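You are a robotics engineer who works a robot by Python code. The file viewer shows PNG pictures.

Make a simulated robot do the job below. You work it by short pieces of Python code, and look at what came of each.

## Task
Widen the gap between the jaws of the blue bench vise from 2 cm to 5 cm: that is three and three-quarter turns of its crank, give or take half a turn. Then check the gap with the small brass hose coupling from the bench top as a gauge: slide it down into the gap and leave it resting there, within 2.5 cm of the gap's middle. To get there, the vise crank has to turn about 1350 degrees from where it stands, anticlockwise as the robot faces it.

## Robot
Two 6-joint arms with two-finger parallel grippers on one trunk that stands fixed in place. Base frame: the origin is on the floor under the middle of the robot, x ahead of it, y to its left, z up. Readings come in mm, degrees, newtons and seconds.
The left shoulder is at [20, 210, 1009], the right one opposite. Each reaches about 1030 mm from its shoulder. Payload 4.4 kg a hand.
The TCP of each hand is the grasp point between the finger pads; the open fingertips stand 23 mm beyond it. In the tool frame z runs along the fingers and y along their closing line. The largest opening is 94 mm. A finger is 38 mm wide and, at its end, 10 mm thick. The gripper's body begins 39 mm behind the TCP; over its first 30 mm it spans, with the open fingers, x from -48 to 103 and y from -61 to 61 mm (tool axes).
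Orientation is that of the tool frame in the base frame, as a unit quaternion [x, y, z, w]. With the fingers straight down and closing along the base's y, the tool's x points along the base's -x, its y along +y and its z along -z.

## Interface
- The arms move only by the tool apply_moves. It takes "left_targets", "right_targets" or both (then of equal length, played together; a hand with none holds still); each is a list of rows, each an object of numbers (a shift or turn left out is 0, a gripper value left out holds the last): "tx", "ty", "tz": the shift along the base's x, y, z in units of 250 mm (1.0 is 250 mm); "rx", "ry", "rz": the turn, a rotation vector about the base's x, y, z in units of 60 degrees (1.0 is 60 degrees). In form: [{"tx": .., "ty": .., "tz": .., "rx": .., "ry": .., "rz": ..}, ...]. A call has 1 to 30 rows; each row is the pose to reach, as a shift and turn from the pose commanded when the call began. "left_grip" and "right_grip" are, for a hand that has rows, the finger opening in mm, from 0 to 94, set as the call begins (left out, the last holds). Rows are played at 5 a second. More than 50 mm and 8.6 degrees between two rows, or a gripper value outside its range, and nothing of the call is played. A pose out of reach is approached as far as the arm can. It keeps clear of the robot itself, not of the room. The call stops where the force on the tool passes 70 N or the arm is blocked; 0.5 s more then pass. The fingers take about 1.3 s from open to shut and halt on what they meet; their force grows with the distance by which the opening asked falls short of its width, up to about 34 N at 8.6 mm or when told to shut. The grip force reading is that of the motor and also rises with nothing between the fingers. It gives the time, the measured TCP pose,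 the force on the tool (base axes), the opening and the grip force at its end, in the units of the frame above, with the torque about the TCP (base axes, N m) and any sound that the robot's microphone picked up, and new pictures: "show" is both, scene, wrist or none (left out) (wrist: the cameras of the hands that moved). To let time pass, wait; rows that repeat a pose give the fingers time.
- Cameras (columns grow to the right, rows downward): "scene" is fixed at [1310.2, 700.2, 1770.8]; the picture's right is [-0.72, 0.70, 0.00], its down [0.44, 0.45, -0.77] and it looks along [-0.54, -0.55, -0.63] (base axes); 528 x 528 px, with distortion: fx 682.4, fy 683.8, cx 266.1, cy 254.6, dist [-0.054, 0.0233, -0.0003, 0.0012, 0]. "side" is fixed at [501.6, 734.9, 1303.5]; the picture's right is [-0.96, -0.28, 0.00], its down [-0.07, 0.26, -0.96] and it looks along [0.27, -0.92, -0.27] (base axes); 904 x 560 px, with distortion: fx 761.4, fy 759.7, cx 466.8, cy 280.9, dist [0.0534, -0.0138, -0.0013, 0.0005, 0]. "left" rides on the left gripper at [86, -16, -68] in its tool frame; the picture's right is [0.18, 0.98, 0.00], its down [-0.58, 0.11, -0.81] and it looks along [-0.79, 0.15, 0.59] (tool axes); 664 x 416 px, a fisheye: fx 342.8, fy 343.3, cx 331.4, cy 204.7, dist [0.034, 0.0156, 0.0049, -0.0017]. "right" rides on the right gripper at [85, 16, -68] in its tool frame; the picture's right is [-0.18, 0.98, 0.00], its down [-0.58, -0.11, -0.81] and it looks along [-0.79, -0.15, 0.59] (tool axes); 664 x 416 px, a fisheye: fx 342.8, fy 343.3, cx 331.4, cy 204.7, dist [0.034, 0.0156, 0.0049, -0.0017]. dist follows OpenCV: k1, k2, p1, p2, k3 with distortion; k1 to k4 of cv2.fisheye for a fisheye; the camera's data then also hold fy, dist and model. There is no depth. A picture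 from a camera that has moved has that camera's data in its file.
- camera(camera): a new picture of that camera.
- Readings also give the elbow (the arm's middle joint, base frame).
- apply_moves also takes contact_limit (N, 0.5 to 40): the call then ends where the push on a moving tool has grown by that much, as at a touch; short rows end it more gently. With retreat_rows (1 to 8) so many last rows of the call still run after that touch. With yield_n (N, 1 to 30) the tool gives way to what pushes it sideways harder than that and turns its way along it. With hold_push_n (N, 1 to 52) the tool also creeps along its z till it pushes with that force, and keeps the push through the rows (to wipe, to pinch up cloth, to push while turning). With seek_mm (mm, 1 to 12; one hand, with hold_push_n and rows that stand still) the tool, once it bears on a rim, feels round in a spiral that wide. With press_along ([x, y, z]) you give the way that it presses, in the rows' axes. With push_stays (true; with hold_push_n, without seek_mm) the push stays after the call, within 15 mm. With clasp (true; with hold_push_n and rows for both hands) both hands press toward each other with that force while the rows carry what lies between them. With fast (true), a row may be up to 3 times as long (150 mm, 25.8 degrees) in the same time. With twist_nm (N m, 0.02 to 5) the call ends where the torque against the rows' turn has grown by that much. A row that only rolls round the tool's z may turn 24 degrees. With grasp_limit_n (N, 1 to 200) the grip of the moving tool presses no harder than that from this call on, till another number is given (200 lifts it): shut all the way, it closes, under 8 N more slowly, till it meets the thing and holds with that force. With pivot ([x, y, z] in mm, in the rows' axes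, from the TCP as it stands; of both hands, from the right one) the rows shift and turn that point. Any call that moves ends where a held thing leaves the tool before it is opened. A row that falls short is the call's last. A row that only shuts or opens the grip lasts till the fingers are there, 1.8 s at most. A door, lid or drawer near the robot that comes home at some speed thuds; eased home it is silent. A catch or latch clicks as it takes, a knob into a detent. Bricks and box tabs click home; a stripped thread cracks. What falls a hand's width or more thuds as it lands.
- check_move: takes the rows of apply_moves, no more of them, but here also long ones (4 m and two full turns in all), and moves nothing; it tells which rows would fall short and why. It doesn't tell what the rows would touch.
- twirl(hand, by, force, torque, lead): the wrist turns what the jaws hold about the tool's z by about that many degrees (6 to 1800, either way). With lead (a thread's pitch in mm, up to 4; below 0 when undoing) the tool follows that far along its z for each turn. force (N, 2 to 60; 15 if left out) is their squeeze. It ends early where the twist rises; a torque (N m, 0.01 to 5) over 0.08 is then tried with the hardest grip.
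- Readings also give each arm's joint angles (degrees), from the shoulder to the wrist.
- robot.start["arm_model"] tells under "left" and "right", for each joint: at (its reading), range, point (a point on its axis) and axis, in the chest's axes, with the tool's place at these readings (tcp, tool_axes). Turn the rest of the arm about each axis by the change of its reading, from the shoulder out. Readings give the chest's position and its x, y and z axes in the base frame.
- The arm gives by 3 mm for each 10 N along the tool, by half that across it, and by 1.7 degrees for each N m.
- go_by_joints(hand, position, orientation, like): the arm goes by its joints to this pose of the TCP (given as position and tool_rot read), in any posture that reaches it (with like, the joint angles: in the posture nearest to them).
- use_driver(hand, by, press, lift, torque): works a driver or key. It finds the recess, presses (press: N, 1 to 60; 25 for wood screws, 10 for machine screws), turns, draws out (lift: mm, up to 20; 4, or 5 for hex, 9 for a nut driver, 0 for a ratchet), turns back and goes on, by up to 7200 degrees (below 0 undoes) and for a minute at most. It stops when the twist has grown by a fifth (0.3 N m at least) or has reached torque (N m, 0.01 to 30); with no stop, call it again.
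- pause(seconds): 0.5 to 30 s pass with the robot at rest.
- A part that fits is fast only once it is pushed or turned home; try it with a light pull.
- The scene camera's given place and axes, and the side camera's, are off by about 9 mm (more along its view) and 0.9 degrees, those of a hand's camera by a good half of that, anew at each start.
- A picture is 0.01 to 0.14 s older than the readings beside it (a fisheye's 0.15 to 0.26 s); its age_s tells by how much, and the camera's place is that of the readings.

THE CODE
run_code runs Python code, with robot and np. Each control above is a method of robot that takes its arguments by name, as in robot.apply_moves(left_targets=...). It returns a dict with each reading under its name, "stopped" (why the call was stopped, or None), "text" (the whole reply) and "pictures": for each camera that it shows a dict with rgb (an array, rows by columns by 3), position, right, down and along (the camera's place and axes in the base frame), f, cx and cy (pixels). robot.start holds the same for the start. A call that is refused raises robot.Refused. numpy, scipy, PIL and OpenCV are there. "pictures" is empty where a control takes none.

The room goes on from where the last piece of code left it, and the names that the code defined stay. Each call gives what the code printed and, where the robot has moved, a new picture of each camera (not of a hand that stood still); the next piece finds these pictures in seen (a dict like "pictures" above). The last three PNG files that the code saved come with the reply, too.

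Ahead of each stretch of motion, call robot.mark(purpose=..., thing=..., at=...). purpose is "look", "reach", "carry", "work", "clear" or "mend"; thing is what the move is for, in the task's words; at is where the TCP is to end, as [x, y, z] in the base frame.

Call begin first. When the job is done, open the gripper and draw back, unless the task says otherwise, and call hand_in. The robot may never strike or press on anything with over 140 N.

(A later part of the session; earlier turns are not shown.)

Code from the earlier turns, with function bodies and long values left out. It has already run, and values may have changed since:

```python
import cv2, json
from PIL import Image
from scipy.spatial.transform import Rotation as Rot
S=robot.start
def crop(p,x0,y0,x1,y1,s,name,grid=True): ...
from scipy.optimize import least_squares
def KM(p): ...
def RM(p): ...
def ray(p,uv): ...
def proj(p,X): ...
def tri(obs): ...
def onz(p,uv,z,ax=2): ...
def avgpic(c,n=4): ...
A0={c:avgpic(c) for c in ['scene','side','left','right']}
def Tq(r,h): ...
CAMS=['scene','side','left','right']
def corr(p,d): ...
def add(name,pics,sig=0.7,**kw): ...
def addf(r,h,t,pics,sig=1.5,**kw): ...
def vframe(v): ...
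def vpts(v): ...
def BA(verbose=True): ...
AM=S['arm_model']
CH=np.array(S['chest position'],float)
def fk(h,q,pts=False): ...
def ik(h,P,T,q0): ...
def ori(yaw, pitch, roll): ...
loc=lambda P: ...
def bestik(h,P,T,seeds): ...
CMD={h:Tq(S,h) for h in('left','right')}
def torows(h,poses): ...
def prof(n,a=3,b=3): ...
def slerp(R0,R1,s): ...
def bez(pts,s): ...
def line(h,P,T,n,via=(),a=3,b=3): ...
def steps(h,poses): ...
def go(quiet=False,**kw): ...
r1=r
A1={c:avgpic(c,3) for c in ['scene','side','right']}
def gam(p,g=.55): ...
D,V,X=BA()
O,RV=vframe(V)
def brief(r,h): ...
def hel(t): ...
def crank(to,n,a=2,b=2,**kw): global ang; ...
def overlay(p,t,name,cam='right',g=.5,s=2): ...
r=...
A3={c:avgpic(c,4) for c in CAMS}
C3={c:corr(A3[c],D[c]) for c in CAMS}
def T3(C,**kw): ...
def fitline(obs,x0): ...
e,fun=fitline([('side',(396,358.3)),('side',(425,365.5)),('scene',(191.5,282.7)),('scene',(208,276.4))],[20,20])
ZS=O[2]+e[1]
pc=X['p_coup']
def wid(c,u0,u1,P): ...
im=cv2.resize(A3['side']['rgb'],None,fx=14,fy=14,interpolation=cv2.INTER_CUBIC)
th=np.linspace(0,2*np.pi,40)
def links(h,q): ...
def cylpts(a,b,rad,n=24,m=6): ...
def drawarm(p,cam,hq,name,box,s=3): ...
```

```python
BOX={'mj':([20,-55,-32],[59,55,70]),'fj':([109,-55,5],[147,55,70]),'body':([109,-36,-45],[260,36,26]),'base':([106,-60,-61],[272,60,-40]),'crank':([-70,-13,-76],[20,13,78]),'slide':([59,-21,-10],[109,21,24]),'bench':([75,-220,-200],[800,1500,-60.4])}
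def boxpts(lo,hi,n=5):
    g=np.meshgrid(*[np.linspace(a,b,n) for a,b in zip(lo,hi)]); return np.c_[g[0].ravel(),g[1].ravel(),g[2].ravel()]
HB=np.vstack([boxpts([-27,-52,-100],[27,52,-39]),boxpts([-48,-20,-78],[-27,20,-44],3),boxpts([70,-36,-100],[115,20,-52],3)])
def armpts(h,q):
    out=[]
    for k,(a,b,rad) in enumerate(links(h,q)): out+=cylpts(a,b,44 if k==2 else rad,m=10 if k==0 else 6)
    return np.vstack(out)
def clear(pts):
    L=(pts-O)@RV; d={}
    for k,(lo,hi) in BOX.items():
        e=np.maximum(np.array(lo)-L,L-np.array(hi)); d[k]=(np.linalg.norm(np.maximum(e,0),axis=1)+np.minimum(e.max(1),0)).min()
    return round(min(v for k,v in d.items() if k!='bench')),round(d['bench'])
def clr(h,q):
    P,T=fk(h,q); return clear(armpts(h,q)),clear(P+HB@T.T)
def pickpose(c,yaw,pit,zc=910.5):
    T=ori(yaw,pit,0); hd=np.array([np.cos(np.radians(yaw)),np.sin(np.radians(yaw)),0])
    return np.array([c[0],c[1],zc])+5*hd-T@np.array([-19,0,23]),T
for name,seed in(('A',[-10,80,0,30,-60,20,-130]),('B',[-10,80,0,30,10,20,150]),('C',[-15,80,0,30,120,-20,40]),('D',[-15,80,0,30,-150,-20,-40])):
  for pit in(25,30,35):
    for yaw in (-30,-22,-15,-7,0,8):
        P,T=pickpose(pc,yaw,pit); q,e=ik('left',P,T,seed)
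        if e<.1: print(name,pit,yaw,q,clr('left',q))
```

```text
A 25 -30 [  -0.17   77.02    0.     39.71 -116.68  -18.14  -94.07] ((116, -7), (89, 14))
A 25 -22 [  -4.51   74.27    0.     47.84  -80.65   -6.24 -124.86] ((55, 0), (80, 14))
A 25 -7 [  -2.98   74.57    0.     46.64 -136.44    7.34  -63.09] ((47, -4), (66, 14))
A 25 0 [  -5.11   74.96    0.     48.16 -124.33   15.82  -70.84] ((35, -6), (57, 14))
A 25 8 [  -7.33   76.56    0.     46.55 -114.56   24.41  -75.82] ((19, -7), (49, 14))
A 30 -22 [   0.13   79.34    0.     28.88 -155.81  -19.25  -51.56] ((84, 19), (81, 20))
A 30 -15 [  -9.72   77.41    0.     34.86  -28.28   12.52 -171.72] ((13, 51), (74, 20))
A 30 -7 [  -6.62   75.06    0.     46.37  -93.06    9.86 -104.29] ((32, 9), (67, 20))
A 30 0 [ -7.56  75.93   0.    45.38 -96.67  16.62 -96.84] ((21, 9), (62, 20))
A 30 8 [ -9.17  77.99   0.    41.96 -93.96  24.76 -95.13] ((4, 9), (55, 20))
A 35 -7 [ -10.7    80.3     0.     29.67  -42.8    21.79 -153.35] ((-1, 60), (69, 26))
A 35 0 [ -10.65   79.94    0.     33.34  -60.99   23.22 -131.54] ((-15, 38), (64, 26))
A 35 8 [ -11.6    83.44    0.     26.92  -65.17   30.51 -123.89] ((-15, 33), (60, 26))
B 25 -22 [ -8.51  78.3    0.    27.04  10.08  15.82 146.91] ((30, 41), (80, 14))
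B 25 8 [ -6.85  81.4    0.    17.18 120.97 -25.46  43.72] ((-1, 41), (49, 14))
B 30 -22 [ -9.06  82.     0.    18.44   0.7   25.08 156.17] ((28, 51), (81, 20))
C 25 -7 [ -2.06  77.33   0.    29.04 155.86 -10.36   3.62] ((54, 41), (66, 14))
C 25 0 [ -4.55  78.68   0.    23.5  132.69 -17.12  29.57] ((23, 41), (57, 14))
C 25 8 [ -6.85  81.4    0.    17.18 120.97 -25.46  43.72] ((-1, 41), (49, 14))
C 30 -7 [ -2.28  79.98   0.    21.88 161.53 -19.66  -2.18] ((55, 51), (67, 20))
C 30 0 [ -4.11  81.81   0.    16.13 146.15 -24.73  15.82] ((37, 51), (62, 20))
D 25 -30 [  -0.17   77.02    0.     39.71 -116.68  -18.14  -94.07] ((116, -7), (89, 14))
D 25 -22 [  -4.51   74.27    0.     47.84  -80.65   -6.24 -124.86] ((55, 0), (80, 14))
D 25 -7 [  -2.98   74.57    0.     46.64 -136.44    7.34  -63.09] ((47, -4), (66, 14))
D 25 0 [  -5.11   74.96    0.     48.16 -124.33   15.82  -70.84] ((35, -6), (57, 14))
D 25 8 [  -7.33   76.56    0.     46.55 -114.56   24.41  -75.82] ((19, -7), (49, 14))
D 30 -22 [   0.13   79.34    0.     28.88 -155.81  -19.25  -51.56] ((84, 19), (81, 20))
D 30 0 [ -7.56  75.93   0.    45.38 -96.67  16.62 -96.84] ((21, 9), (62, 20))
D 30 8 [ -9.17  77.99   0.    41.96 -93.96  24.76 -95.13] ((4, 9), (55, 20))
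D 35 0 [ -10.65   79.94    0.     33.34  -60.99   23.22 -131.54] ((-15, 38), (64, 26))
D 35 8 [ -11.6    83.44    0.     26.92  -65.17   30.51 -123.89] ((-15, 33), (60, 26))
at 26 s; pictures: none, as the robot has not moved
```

```python
def sim(h,poses,q,every=1,pr=True):
    q=np.array(q,float); worst=[999,999,999,999]
    for i,(P,T) in enumerate(poses):
        q2,e=ik(h,P,T,q); dq=np.abs(q2-q).max(); q=q2; c=clr(h,q); worst=np.minimum(worst,np.ravel(c))
        if pr and (i%every==0 or i==len(poses)-1): print(i,P.round(),q.round(),'e%.1f dq%.0f'%(e,dq),c)
    print('worst',worst); return q
pR,_=CMD['right']
PRend=np.array([545,-200,1070.]); TRend=ori(-35,0,180)
pathR=line('right',PRend,TRend,11,via=[pR-RV[:,0]*70,pR-RV[:,0]*120+[0,0,5]])
print(steps('right',pathR)); sim('right',pathR,r['right_joint angles']); print([loc(p).round() for p,_ in pathR[:4]])
def pickpose(c,yaw,pit,zc=909.5,fw=7):
    T=ori(yaw,pit,0); hd=np.array([np.cos(np.radians(yaw)),np.sin(np.radians(yaw)),0])
    return np.array([c[0],c[1],zc])+fw*hd-T@np.array([-19,0,23]),T
YP,PP=-23,24
Pk,Tk=pickpose(pc,YP,PP)
Ppre=Pk-45*Tk[:,2]+[0,0,8]
pL,TL=CMD['left']
pathL=[(bez([pL,[760,260,1190],Ppre-90*Tk[:,2]+[0,0,40],Ppre],s),ori(-180+(YP+180)*s,90+(PP-90)*s**1.6,0)) for s in prof(26)]
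print(steps('left',pathL)); q=sim('left',pathL,r['left_joint angles'])
q=sim('left',[(bez([Ppre,Pk],s),Tk) for s in prof(5,2,2)],q)
SD=O+RV@np.array([113,178,0]); print(SD)
Ps,Ts=pickpose(SD,-35,PP)
q=sim('left',[(bez([Pk,Pk+[-5,0,35],Ps+[0,0,35],Ps],s),slerp(Tk,Ts,s)) for s in prof(12)],q)
print(robot.check_move(left_targets=torows('left',pathL+[(Pk,Tk),(Pk+[4,0,0],Tk)]))['text'])
```

```text
(np.float64(53.06188624622373), np.float64(2.3672593890229106))
0 [ 640.   -1. 1028.] [ -23.   48.    0.  124. -143.   89.  156.] e0.0 dq1 ((83, 244), (27, 185))
1 [ 627.    3. 1028.] [ -24.   48.    0.  125. -140.   90.  156.] e0.0 dq3 ((96, 257), (40, 198))
2 [ 607.    6. 1029.] [ -26.   47.    0.  128. -136.   93.  158.] e0.0 dq4 ((115, 275), (60, 217))
3 [ 588.    6. 1030.] [ -28.   47.    0.  130. -132.   95.  159.] e0.0 dq4 ((132, 292), (76, 235))
4 [ 571.   -1. 1033.] [ -30.   46.    0.  132. -128.   97.  160.] e0.0 dq4 ((144, 306), (89, 248))
5 [ 558.  -18. 1037.] [ -30.   45.    0.  135. -125.   98.  161.] e0.0 dq3 ((148, 314), (91, 256))
6 [ 549.  -46. 1043.] [ -28.   42.    0.  138. -125.   99.  162.] e0.0 dq3 ((147, 316), (90, 257))
7 [ 543.  -89. 1051.] [ -24.   39.    0.  141. -126.  100.  162.] e0.0 dq4 ((142, 311), (89, 251))
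8 [ 542. -141. 1060.] [ -19.   35.    0.  143. -130.  100.  162.] e0.0 dq6 ((147, 302), (108, 238))
9 [ 544. -181. 1067.] [ -13.   32.    0.  144. -134.   98.  160.] e0.0 dq5 ((161, 293), (135, 227))
10 [ 545. -200. 1070.] [ -11.   31.    0.  144. -136.   98.  160.] e0.0 dq2 ((170, 288), (149, 222))
worst [ 83 244  27 185]
[array([-58.,   1.,  68.]), array([-71.,   1.,  69.]), array([-91.,  -1.,  69.]), array([-110.,   -6.,   71.])]
(np.float64(25.616301890681658), np.float64(7.942584813595663))
0 [ 559.  276. 1205.] [-14.  16.   0.  94. -20.  76.  21.] e0.0 dq1 ((349, 468), (299, 420))
1 [ 574.  275. 1204.] [-14.  18.   0.  91. -20.  77.  25.] e0.0 dq3 ((345, 459), (296, 410))
2 [ 597.  272. 1200.] [-13.  21.   0.  87. -19.  78.  30.] e0.0 dq5 ((337, 444), (289, 393))
3 [ 621.  267. 1195.] [-13.  25.   0.  82. -19.  80.  36.] e0.0 dq6 ((329, 428), (279, 374))
4 [ 645.  262. 1189.] [-12.  29.   0.  76. -18.  83.  41.] e0.0 dq6 ((322, 411), (271, 356))
5 [ 668.  256. 1182.] [-12.  33.   0.  70. -16.  85.  47.] e0.0 dq6 ((314, 395), (260, 339))
6 [ 691.  249. 1173.] [-11.  37.   0.  64. -14.  88.  52.] e0.0 dq6 ((303, 379), (245, 322))
7 [ 712.  242. 1164.] [-11.  41.   0.  58. -12.  90.  58.] e0.0 dq6 ((294, 363), (236, 306))
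8 [ 733.  234. 1154.] [-10.  45.   0.  51. -10.  93.  63.] e0.0 dq7 ((285, 347), (224, 291))
9 [ 753.  225. 1143.] [-10.  49.   0.  44.  -7.  95.  69.] e0.0 dq7 ((277, 331), (211, 277))
10 [ 772.  217. 1131.] [-9. 54.  0. 36. -4. 98. 75.] e0.0 dq8 ((270, 315), (204, 263))
11 [ 791.  208. 1119.] [ -8.  58.   0.  27.  -1. 100.  81.] e0.0 dq9 ((262, 299), (199, 247))
12 [ 808.  198. 1107.] [ -8.  65.   0.  14.   2. 105.  88.] e0.0 dq13 ((254, 282), (193, 231))
13 [ 825.  189. 1094.] [ -7.  68.   0.  10.   5. 103.  94.] e3.7 dq6 ((244, 264), (184, 214))
14 [ 842.  180. 1081.] [ -7.  69.   0.  10.   8.  98. 100.] e5.5 dq6 ((233, 246), (177, 197))
15 [ 857.  171. 1068.] [ -6.  70.   0.   9.  10.  94. 106.] e5.4 dq6 ((221, 227), (166, 180))
16 [ 872.  162. 1055.] [ -6.  72.   0.   9.  13.  89. 111.] e3.5 dq5 ((210, 209), (155, 164))
17 [ 886.  153. 1042.] [ -6.  73.   0.   9.  14.  83. 116.] e0.0 dq6 ((199, 191), (143, 147))
18 [ 900.  145. 1029.] [ -6.  68.   0.  22.  17.  69. 118.] e0.0 dq14 ((184, 172), (131, 130))
19 [ 913.  137. 1016.] [ -6.  66.   0.  29.  19.  58. 120.] e0.0 dq11 ((169, 153), (120, 113))
20 [ 925.  130. 1004.] [ -6.  66.   0.  34.  20.  48. 123.] e0.0 dq10 ((154, 133), (111, 96))
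21 [937. 123. 992.] [ -6.  65.   0.  38.  23.  37. 125.] e0.0 dq10 ((139, 114), (104, 79))
22 [948. 117. 980.] [ -7.  66.   0.  41.  25.  27. 126.] e0.0 dq10 ((122, 95), (100, 63))
23 [957. 112. 971.] [ -7.  66.   0.  43.  27.  18. 127.] e0.0 dq9 ((99, 79), (98, 50))
24 [963. 110. 965.] [ -8.  67.   0.  44.  28.  12. 128.] e0.0 dq6 ((85, 68), (95, 41))
25 [965. 109. 963.] [ -8.  67.   0.  44.  28.  10. 128.] e0.0 dq2 ((78, 64), (93, 38))
worst [78 64 93 38]
0 [969. 107. 960.] [ -8.  68.   0.  43.  27.  10. 129.] e0.0 dq2 ((73, 61), (91, 35))
1 [978. 103. 953.] [ -8.  71.   0.  39.  23.  11. 133.] e0.0 dq4 ((60, 55), (88, 28))
2 [990.  98. 945.] [ -8.  74.   0.  34.  19.  13. 137.] e0.0 dq5 ((48, 47), (84, 21))
3 [999.  94. 939.] [ -8.  77.   0.  28.  16.  16. 140.] e0.0 dq6 ((39, 40), (82, 14))
4 [1003.   93.  936.] [ -8.  79.   0.  25.  15.  17. 142.] e0.0 dq3 ((36, 38), (81, 11))
worst [36 38 81 11]
[851.24 125.87 959.34]
0 [1002.   93.  939.] [ -8.  79.   0.  25.  15.  17. 141.] e0.0 dq1 ((38, 40), (81, 14))
1 [999.  93. 944.] [ -8.  77.   0.  27.  18.  17. 139.] e0.0 dq3 ((45, 46), (83, 19))
2 [988.  96. 952.] [ -8.  74.   0.  33.  24.  16. 132.] e0.0 dq6 ((61, 53), (85, 27))
3 [969. 100. 958.] [ -7.  69.   0.  40.  33.  15. 122.] e0.0 dq10 ((84, 59), (87, 33))
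4 [947. 105. 961.] [ -6.  65.   0.  47.  43.  14. 110.] e0.0 dq12 ((106, 63), (87, 36))
5 [923. 111. 962.] [-5. 61.  0. 53. 55. 14. 98.] e0.0 dq13 ((108, 64), (83, 38))
6 [898. 117. 961.] [-4. 58.  0. 59. 66. 15. 85.] e0.0 dq12 ((109, 64), (83, 36))
7 [877. 122. 958.] [-2. 56.  0. 64. 74. 17. 75.] e0.0 dq10 ((110, 69), (84, 33))
8 [859. 126. 952.] [-1. 55.  0. 68. 80. 18. 68.] e0.0 dq8 ((112, 73), (86, 27))
9 [849. 129. 944.] [-0. 54.  0. 70. 83. 20. 63.] e0.0 dq4 ((113, 74), (85, 24))
10 [846. 129. 939.] [ 0. 54.  0. 70. 84. 21. 62.] e0.0 dq1 ((114, 72), (85, 22))
11 [846. 129. 936.] [ 0. 55.  0. 70. 84. 21. 62.] e0.0 dq0 ((115, 70), (85, 21))
worst [38 40 81 14]
left hand would fall short: row 14, 15, 16, 17 (row 14: the arm is stretched; short by 20.0 mm and 6.0 degrees; another posture of the arm reaches the last pose)
at 26 s; pictures: scene, side
```

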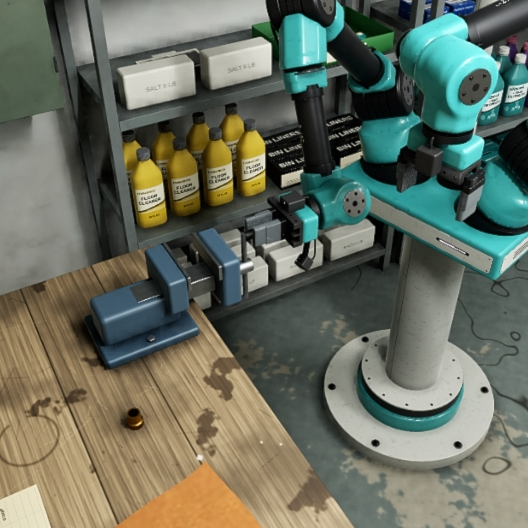

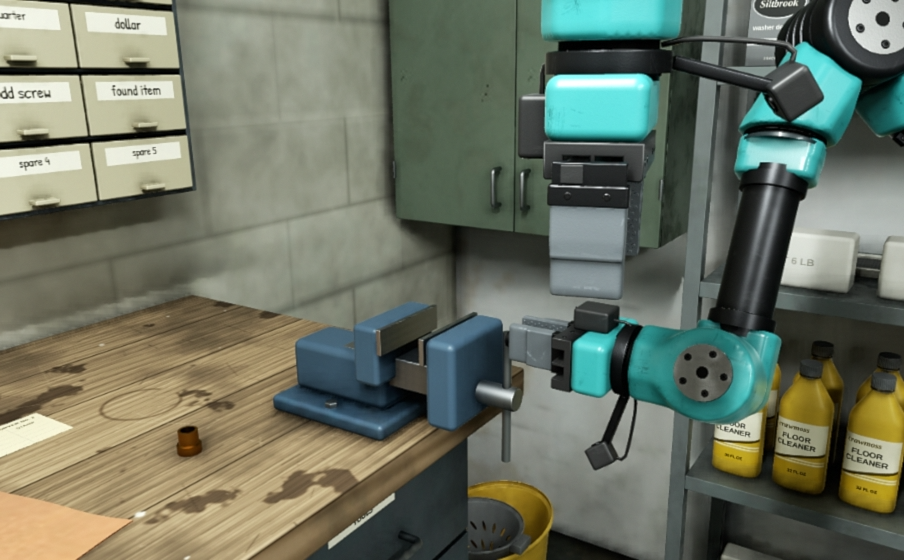

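```python
PRend=np.array([565,-215,1070.]); TRend=ori(-30,0,180)
pathR=line('right',PRend,TRend,13,via=[pR-RV[:,0]*85,pR-RV[:,0]*130+[0,-30,5]])
print(steps('right',pathR)); print(sim('right',pathR,r['right_joint angles'],pr=False)); print([loc(p).round() for p,_ in pathR[:7]])
ck=robot.check_move(right_targets=torows('right',pathR))['text']; print(ck)
assert 'every row' in ck and steps('right',pathR)[0]<50
robot.mark(purpose='clear',thing='vise crank',at=PRend.tolist())
r=go(True,right=[CMD['right']],right_grip=50); brief(r,'right')
r=go(True,right=pathR); brief(r,'right')
YP,PP=-22,25
Pk,Tk=pickpose(pc,YP,PP)
Ppre=Pk-45*Tk[:,2]+[0,0,10]; Tpre=ori(YP,31,0)
qpre,e=ik('left',Ppre,Tpre,[-8,70,0,35,10,25,145]); print(qpre,e)
def jpath(h,q0,q1,P1,T1,n,a=3,b=3):
    q0=np.array(q0,float); e0=CMD[h][0]-fk(h,q0)[0]; out=[]
    for s in prof(n,a,b):
        P,T=fk(h,q0+(q1-q0)*s); out.append((P+e0*(1-s),Rot.from_matrix(T).as_matrix()))
    out[-1]=(P1,T1); return out
pathL=jpath('left',r['left_joint angles'],qpre,Ppre,Tpre,23)
print(steps('left',pathL)); q=sim('left',pathL,r['left_joint angles'],2)
fin=[(bez([Ppre,Pk],s),slerp(Tpre,Tk,s)) for s in prof(5,2,2)]
q=sim('left',fin,q)
print(robot.check_move(left_targets=torows('left',pathL+fin+[(Pk+[4,0,0],Tk)]))['text'])
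```

```text
(np.float64(45.63494199730619), np.float64(1.4312479680569659))
worst [ 83 244  27 185]
[  -5.87   29.88    0.    142.18 -146.17   93.29  157.99]
[array([-58.,   1.,  68.]), array([-71.,   0.,  68.]), array([-89.,  -2.,  69.]), array([-107.,   -7.,   70.]), array([-121.,  -16.,   72.]), array([-130.,  -30.,   74.]), array([-134.,  -48.,   77.])]
every row is in reach
26.7 None p [ 644.8   -2.2 1031.5] loc [-52.9    0.53  72.16] F [ 0.5 -0.1  0.5] T [-0.01 -0.01  0.01] w 49.5 0.1 []
29.8 None p [ 564.2 -214.4 1072.2] loc [ -75.38 -225.35  112.86] F [ 0.5  0.4 -0.2] T [0.01 0.01 0.01] w 49.5 0.1 []
[ -9.21  67.46   0.    46.48  -1.    12.51 157.86] 3.81467984477682e-13
(np.float64(29.198407588615655), np.float64(8.317245929864741))
0 [ 559.  274. 1204.] [-14.  16.   0.  94. -20.  75.  22.] e0.0 dq2 ((348, 468), (297, 419))
2 [ 597.  258. 1191.] [-14.  20.   0.  91. -18.  71.  32.] e0.0 dq6 ((328, 442), (277, 390))
4 [ 648.  237. 1173.] [-13.  25.   0.  86. -17.  64.  45.] e0.0 dq7 ((302, 408), (245, 352))
6 [ 696.  216. 1152.] [-13.  30.   0.  81. -15.  58.  59.] e0.0 dq7 ((276, 373), (199, 320))
8 [ 743.  196. 1131.] [-12.  35.   0.  77. -13.  52.  72.] e0.0 dq7 ((244, 335), (173, 281))
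10 [ 788.  177. 1108.] [-12.  40.   0.  72. -11.  46.  86.] e0.0 dq7 ((211, 294), (142, 237))
12 [ 829.  160. 1084.] [-11.  45.   0.  67.  -9.  40.  99.] e0.0 dq7 ((181, 251), (126, 193))
14 [ 867.  145. 1058.] [-11.  50.   0.  62.  -7.  33. 113.] e0.0 dq7 ((155, 209), (112, 154))
16 [ 901.  131. 1032.] [-10.  55.   0.  58.  -5.  27. 126.] e0.0 dq7 ((121, 169), (95, 123))
18 [ 932.  120. 1004.] [-10.  61.   0.  53.  -4.  21. 140.] e0.0 dq7 ((85, 131), (86, 92))
20 [956. 111. 977.] [ -9.  65.   0.  48.  -2.  15. 152.] e0.0 dq6 ((54, 95), (90, 61))
22 [965. 108. 965.] [ -9.  67.   0.  46.  -1.  13. 158.] e0.0 dq2 ((43, 79), (92, 48))
worst [43 79 86 48]
0 [969. 106. 962.] [ -9.  68.   0.  45.   0.  13. 156.] e0.0 dq2 ((41, 75), (92, 44))
1 [979. 102. 955.] [ -9.  71.   0.  40.   4.  13. 153.] e0.0 dq4 ((36, 65), (88, 36))
2 [990.  98. 947.] [ -9.  74.   0.  35.   7.  14. 150.] e0.0 dq6 ((32, 54), (84, 25))
3 [999.  94. 939.] [ -9.  78.   0.  28.   9.  16. 148.] e0.0 dq6 ((30, 44), (81, 16))
4 [1003.   92.  936.] [ -9.  79.   0.  25.  10.  17. 147.] e0.0 dq3 ((30, 40), (80, 13))
worst [30 40 80 13]
every row is in reach
at 30 s; pictures: scene, right, side
```

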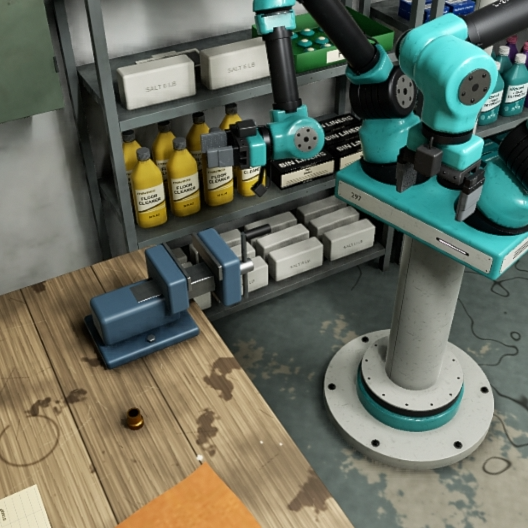

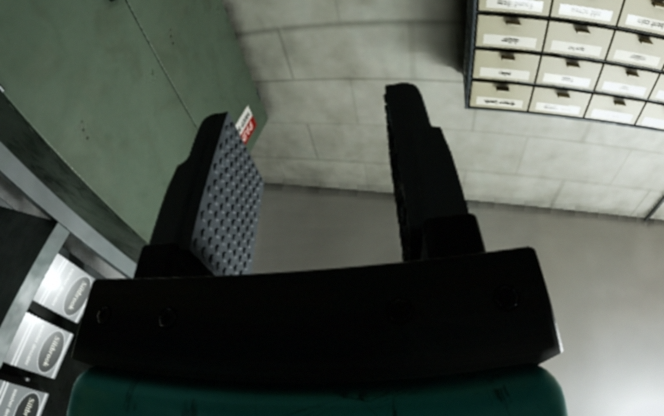

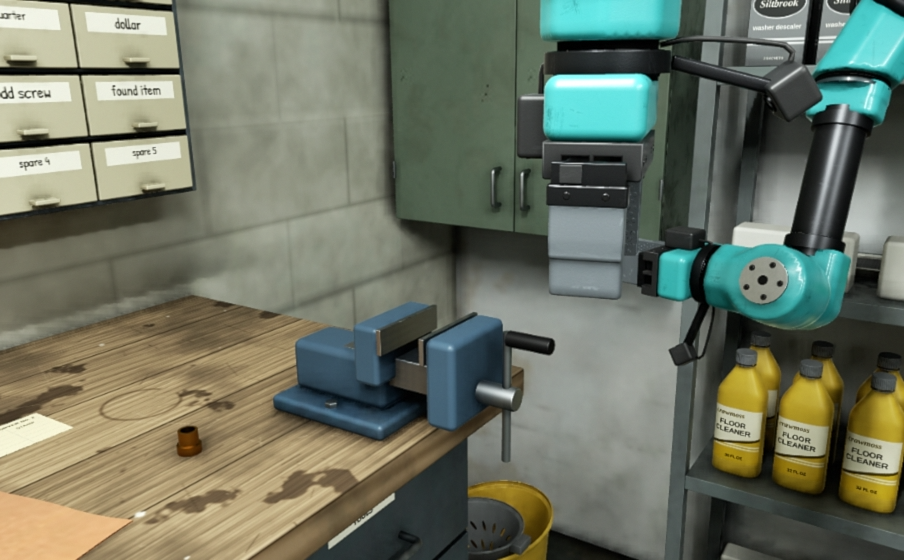

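```python
Tpre=ori(-23.5,31,0)
qpre,e=ik('left',Ppre,Tpre,[-8,70,0,35,10,25,145]); print(qpre,e)
pathL=jpath('left',r['left_joint angles'],qpre,Ppre,Tpre,23)
ck=robot.check_move(left_targets=torows('left',pathL))['text']; print(ck,steps('left',pathL)); assert 'every row' in ck
robot.mark(purpose='reach',thing='brass hose coupling',at=Pk.round(1).tolist())
r=go(left=pathL,left_grip=46); r4=r
print(Ppre,clr('left',r['left_joint angles']))
A4={c:avgpic(c,3) for c in ['scene','side','left']}
def drawcoup(p,cam,c,zb,name,box,s,g=.7):
    cc=corr(p,D[cam]); x0,y0,x1,y1=box; crop(gam(p,g),x0,y0,x1,y1,s,name); im=np.array(Image.open(name))
    for rad,z in((10.2,zb+26),(12.6,zb)):
        uv=(proj(cc,np.c_[c[0]+rad*np.cos(th),c[1]+rad*np.sin(th),z+0*th])-[x0,y0]+.5)*s; cv2.polylines(im,[uv.astype(np.int32)],False,(0,255,0),1)
    Image.fromarray(im).save(name)
def around(p,cam,P,w):
    u,v=proj(corr(p,D[cam]),P)[0]; H,W=p['rgb'].shape[:2]; x0=int(np.clip(u-w,0,W-2*w)); y0=int(np.clip(v-w,0,H-2*w)); return x0,y0,x0+2*w,y0+2*w
drawcoup(A4['left'],'left',pc,V['zb'],'a.png',around(A4['left'],'left',pc,60),8)
drawcoup(A4['side'],'side',pc,V['zb'],'b.png',(160,350,300,470),7)
```

```text
[ -8.93  67.8    0.    44.46   4.65  14.74 151.44] 4.605551910057607e-13
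every row is in reach (np.float64(29.169189366364296), np.float64(8.268254287576084))
t: 34.7
left_position: [966.3, 107.0, 965.4]
left_tool_rot: [0.851, -0.179, 0.483, 0.102]
left_ft_force: [0.7, 0.7, 0.5]
left_wrist_torque: [0.0, 0.01, 0.0]
left_grip_width: 46.4
left_grip_force: 0.1
left_joint angles: [-8.9, 68.1, 0.0, 43.6, 5.3, 15.4, 150.7]
left_elbow: [464.5, 191.4, 1157.4]
right_position: [564.4, -214.1, 1072.0]
right_tool_rot: [0.181, 0.686, -0.181, 0.681]
right_ft_force: [0.1, 0.0, 0.0]
right_wrist_torque: [0.0, 0.01, 0.03]
right_grip_width: 49.5
right_grip_force: 0.1
right_joint angles: [-6.0, 29.5, 0.0, 142.3, -146.2, 92.6, 157.7]
right_elbow: [285.4, -313.9, 1382.6]
left joints allow a turn about the tool's z of: [320.0, -20.0]
chest position: [0.5, -0.1, 1008.5]
chest axes: [[1.0, 0.0001, 0.0], [-0.0001, 1.0, 0.0], [0.0, 0.0, 1.0]]
[965.47 107.64 965.46] ((54, 80), (94, 48))
at 35 s; pictures: scene, left, side, a.png, b.png
```

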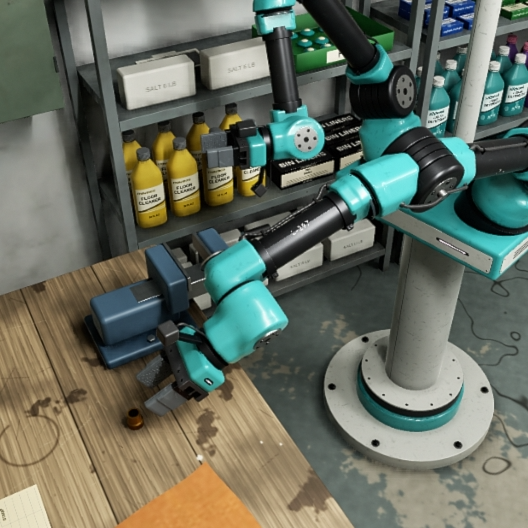

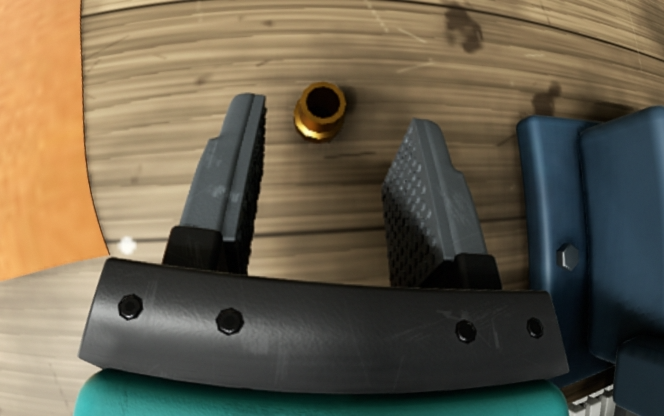

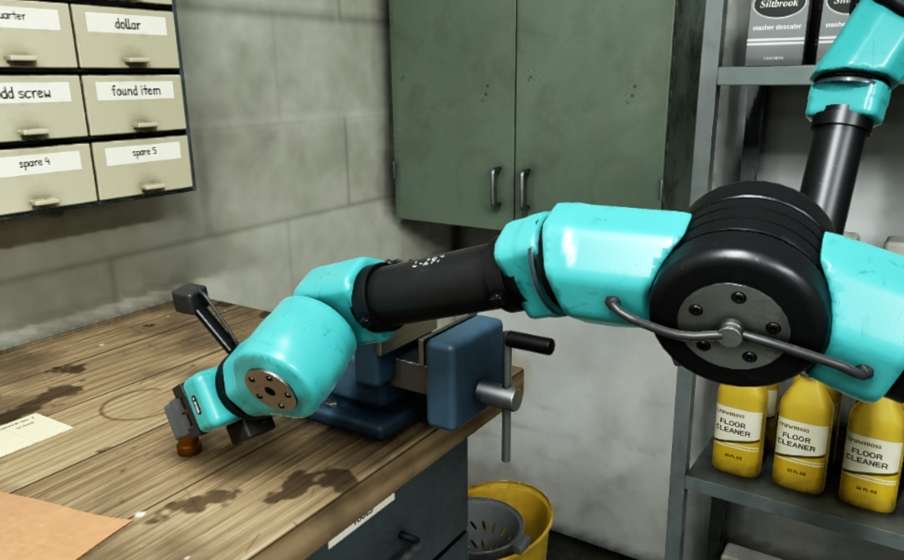

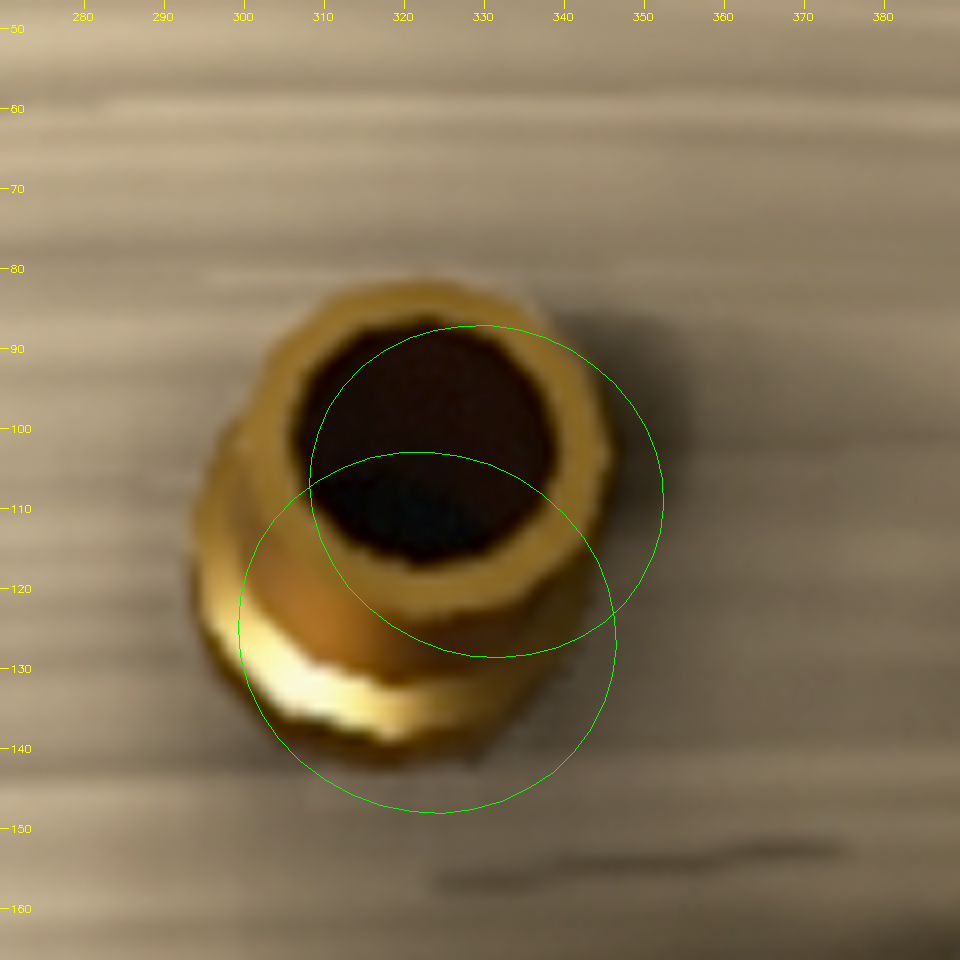

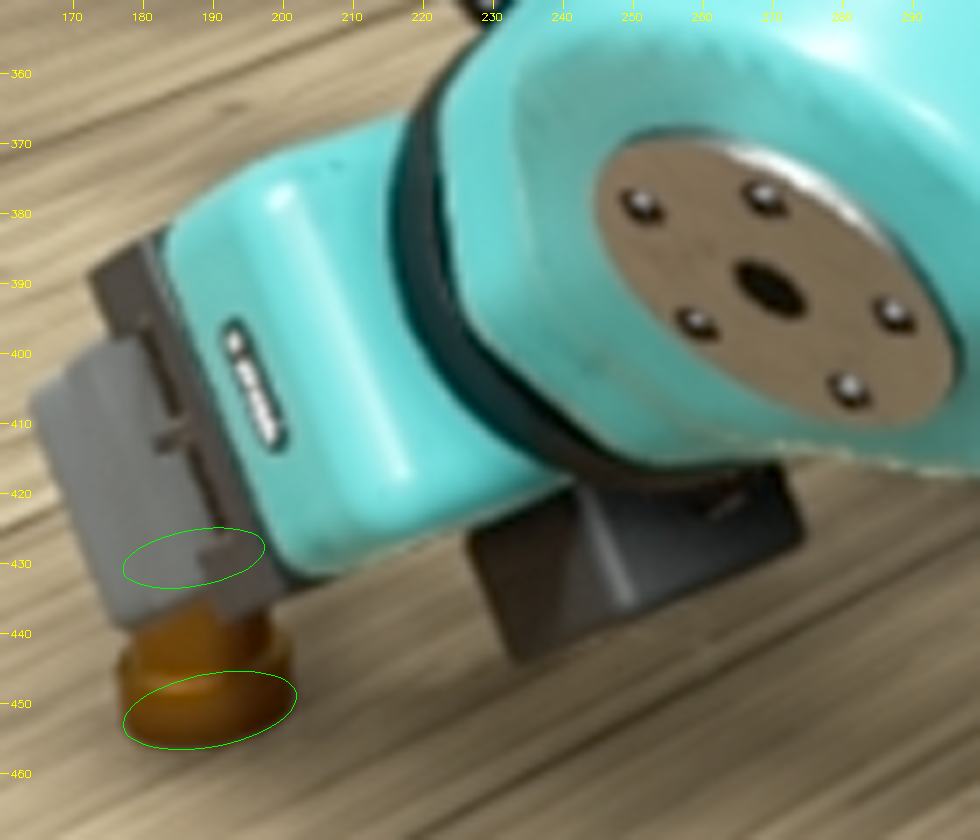

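```python
def drawfing(p,cam,rr,h,name,box,s,g=.6):
    cc=corr(p,D[cam]); x0,y0,x1,y1=box; crop(gam(p,g),x0,y0,x1,y1,s,name); im=np.array(Image.open(name)); P,T=Tq(rr,h); w=rr[h+'_grip_width']/2
    for sg in(1,-1):
        for L in([(19,w,-25),(19,w,23),(-19,w,23),(-19,w,-25)],[(19,w,23),(19,w+10,23),(-19,w+10,23),(-19,w,23)]):
            L=np.array(L,float)*[1,sg,1]; L=np.vstack([np.linspace(a,b,8) for a,b in zip(L,L[1:])])
            uv=(proj(cc,P+L@T.T)-[x0,y0]+.5)*s; cv2.polylines(im,[uv.astype(np.int32)],False,(0,255,0),1)
    Image.fromarray(im).save(name)
drawfing(A4['left'],'left',r4,'left','a.png',(180,70,480,300),4)
drawfing(A0['left'],'left',S,'left','b.png',(100,60,540,300),3)
drawfing(A4['scene'],'scene',r4,'left','c.png',(110,340,210,440),10)
cl=corr(A4['left'],D['left']); print(proj(cl,X['b_s1']),proj(cl,X['p_bolt']))
g=A4['left']['rgb'].astype(float)[232:258,114:140,2]; m=g>(g.max()+np.median(g))/2; yy,xx=np.nonzero(m); print(xx.mean()+114,yy.mean()+232)
```

```text
[[128.07 247.89]] [[568.06 263.63]]
126.78645833333333 245.43229166666666
at 35 s; pictures: a.png, b.png, c.png
```

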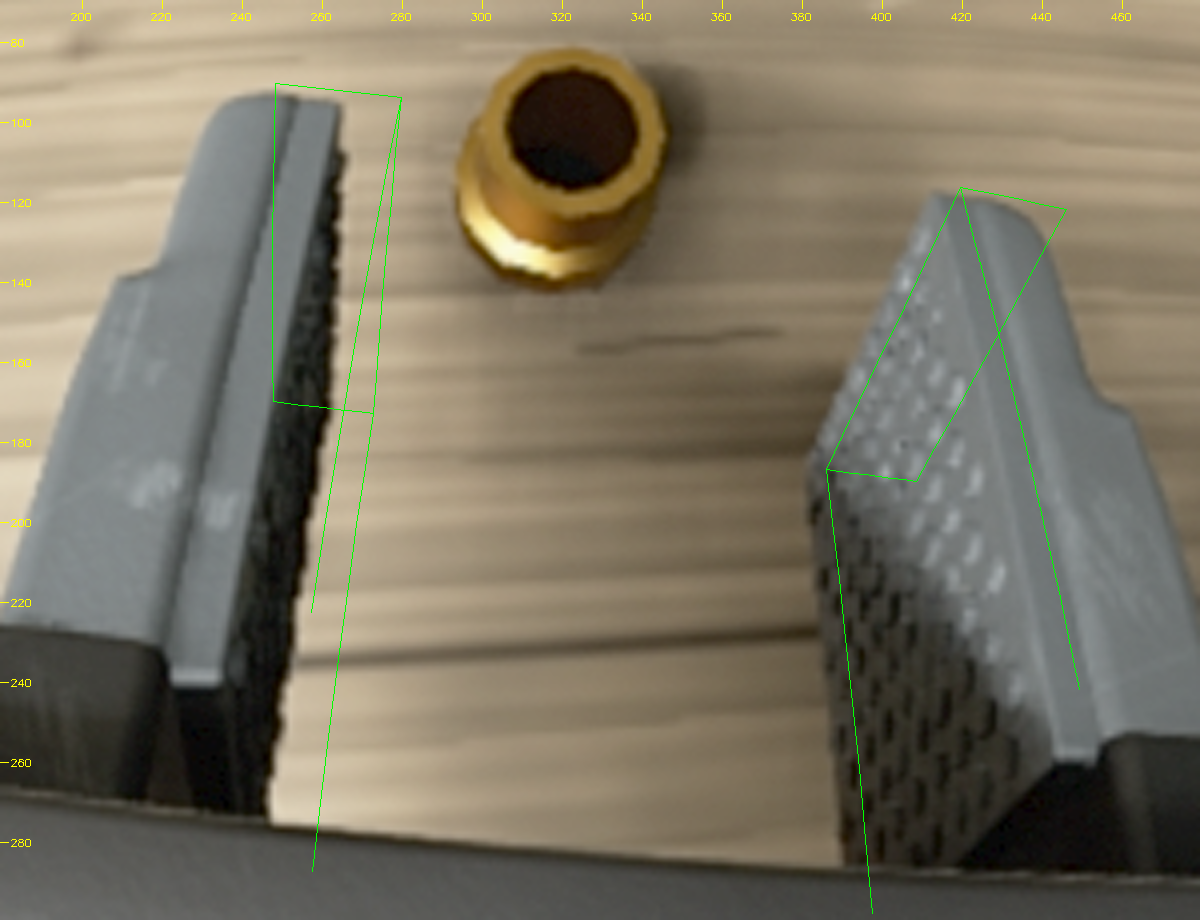

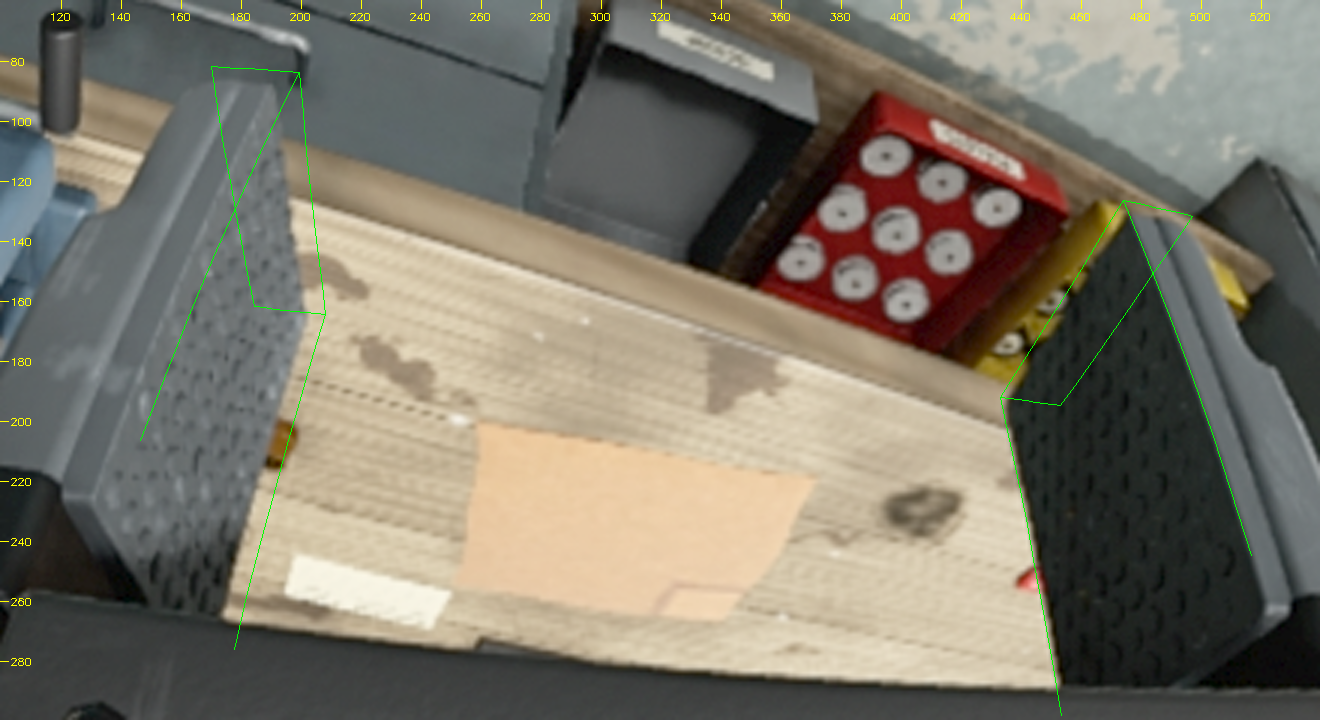

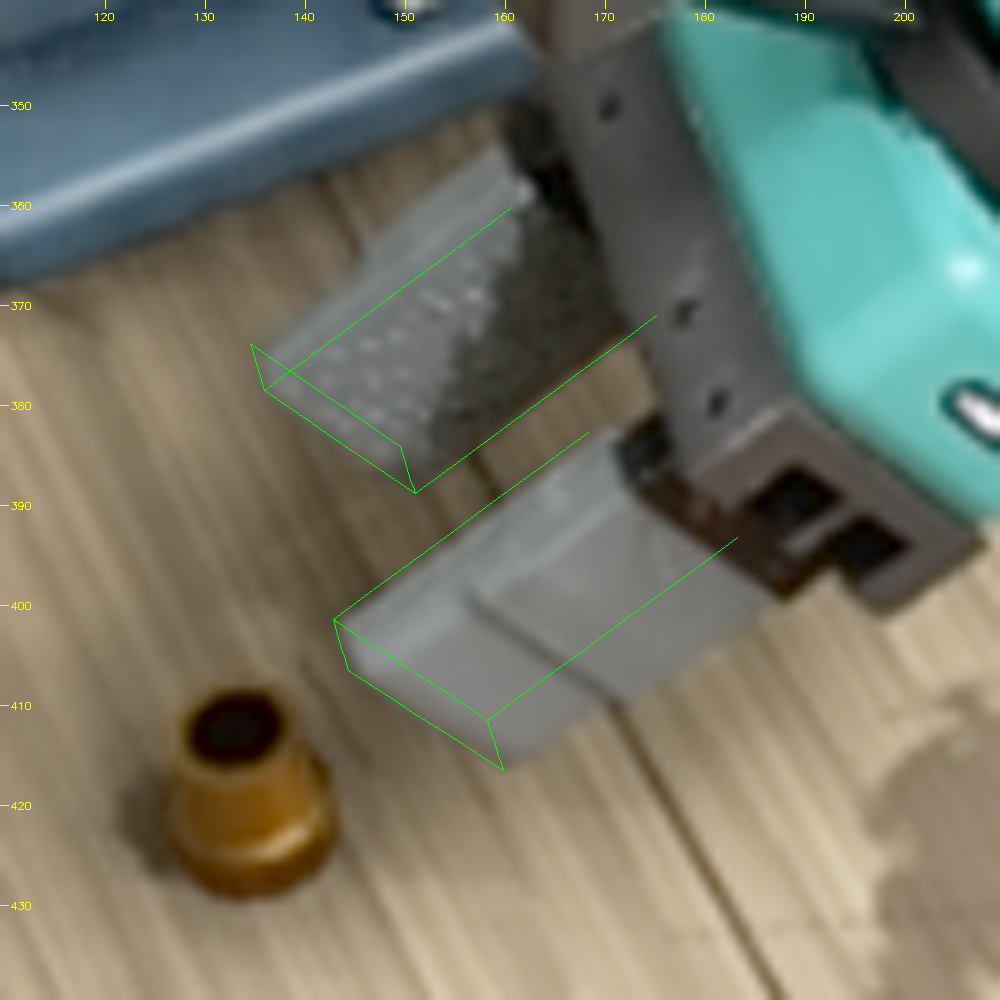

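```python
for rr,pics,w,L in((r4,A4,24.2,[((18.5,-1,22.5),(265,95.3)),((18.5,1,22.5),(413,117)),((-18.5,1,22.5),(382.5,186))]),
                   (S,A0,48,[((18.5,-1,22.5),(190.5,88.3)),((-18.5,-1,22.5),(201.5,165)),((18.5,1,22.5),(476,131.5)),((-18.5,1,22.5),(435.3,193.5))])):
    for t,uv in L: addf(rr,'left',(t[0],t[1]*w,t[2]),pics,1.5,left=uv)
addf(r4,'left',(19,33.2,23),A4,1,scene=(135.3,374)); addf(r4,'left',(-19,-33.2,23),A4,1,scene=(160.3,416.3)); addf(r4,'left',(19,-23.2,23),A4,1,scene=(143.2,402))
add('p_coup',A4,0.7,left=(322.6,102)); add('b_s1',A4,1.2,left=(126.8,245.4)); add('p_bolt',A4,3,left=(569,257))
pc0=pc.copy()
D,V,X=BA(); O,RV=vframe(V); pc=X['p_coup']; print(pc0,pc)
cl=corr(A4['left'],D['left']); print(onz(cl,(322.6,102),pc[2]))
drawfing(A4['left'],'left',r4,'left','a.png',(180,70,480,300),4)
drawcoup(A4['left'],'left',pc,V['zb'],'b.png',around(A4['left'],'left',pc,60),8)
Pk,Tk=pickpose(pc,YP,PP,V['zb']+10.5); print(Pk)
fin=line('left',Pk,Tk,6,a=2,b=3); sim('left',fin,r['left_joint angles'])
print(robot.check_move(left_targets=torows('left',fin))['text'])
```

```text
scene [-1.64  1.64 -0.8  -0.25 -0.18  0.64]
side [ 3.46  1.11  5.47  0.14 -0.59  0.21]
left [ 2.63 -0.74  2.34  0.09 -0.46 -0.07]
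right [ 4.16  1.03  3.53 -0.29  0.04  0.05]
{'x': (np.float64(696.1), np.float64(0.6)), 'y': (np.float64(-16.6), np.float64(0.8)), 'z': (np.float64(959.2), np.float64(0.7)), 'yaw': (np.float64(-15.2), np.float64(0.3)), 'r': (np.float64(68.2), np.float64(0.7)), 'phi': (np.float64(0.1), np.float64(0.3)), 'tip': (np.float64(-39.0), np.float64(0.7)), 'bar': (np.float64(12.1), np.float64(1.1)), 'hb': (np.float64(11.6), np.float64(1.4)), 'be': (np.float64(75.1), np.float64(1.1)), 'mj': (np.float64(87.8), np.float64(0.8)), 'gap': (np.float64(22.0), np.float64(0.8)), 'hw': (np.float64(54.5), np.float64(0.4)), 'jt': (np.float64(69.6), np.float64(0.6)), 'zb': (np.float64(898.8), np.float64(0.8))}
rms 0.6745766335206687
b_o1 side [0.02 1.4 ]
p_coup side [-1.   -0.39]
f10 left [4.26 0.7 ]
f11 left [2.94 1.62]
f15 left [-4.7 -3.2]
f16 left [-3.77 -1.16]
[1008.68   90.18  925.07] [1010.81   90.98  925.97]
[1011.19   91.23  925.97]
[1005.42   93.16  936.26]
0 [969. 106. 963.] [ -9.  69.   0.  43.   5.  15. 151.] e0.0 dq1 ((50, 76), (94, 45))
1 [978. 103. 956.] [ -9.  71.   0.  40.   7.  15. 150.] e0.0 dq4 ((44, 67), (91, 37))
2 [988.  99. 949.] [ -9.  74.   0.  35.   8.  15. 149.] e0.0 dq5 ((38, 57), (87, 28))
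3 [997.  96. 942.] [ -9.  77.   0.  29.   9.  16. 148.] e0.0 dq5 ((34, 48), (84, 20))
4 [1003.   94.  938.] [ -8.  79.   0.  25.   9.  17. 148.] e0.0 dq4 ((32, 42), (82, 15))
5 [1005.   93.  936.] [ -8.  80.   0.  23.   9.  18. 148.] e0.0 dq2 ((31, 40), (82, 13))
worst [31 40 82 13]
every row is in reach
at 35 s; pictures: scene, side, a.png, b.png
```

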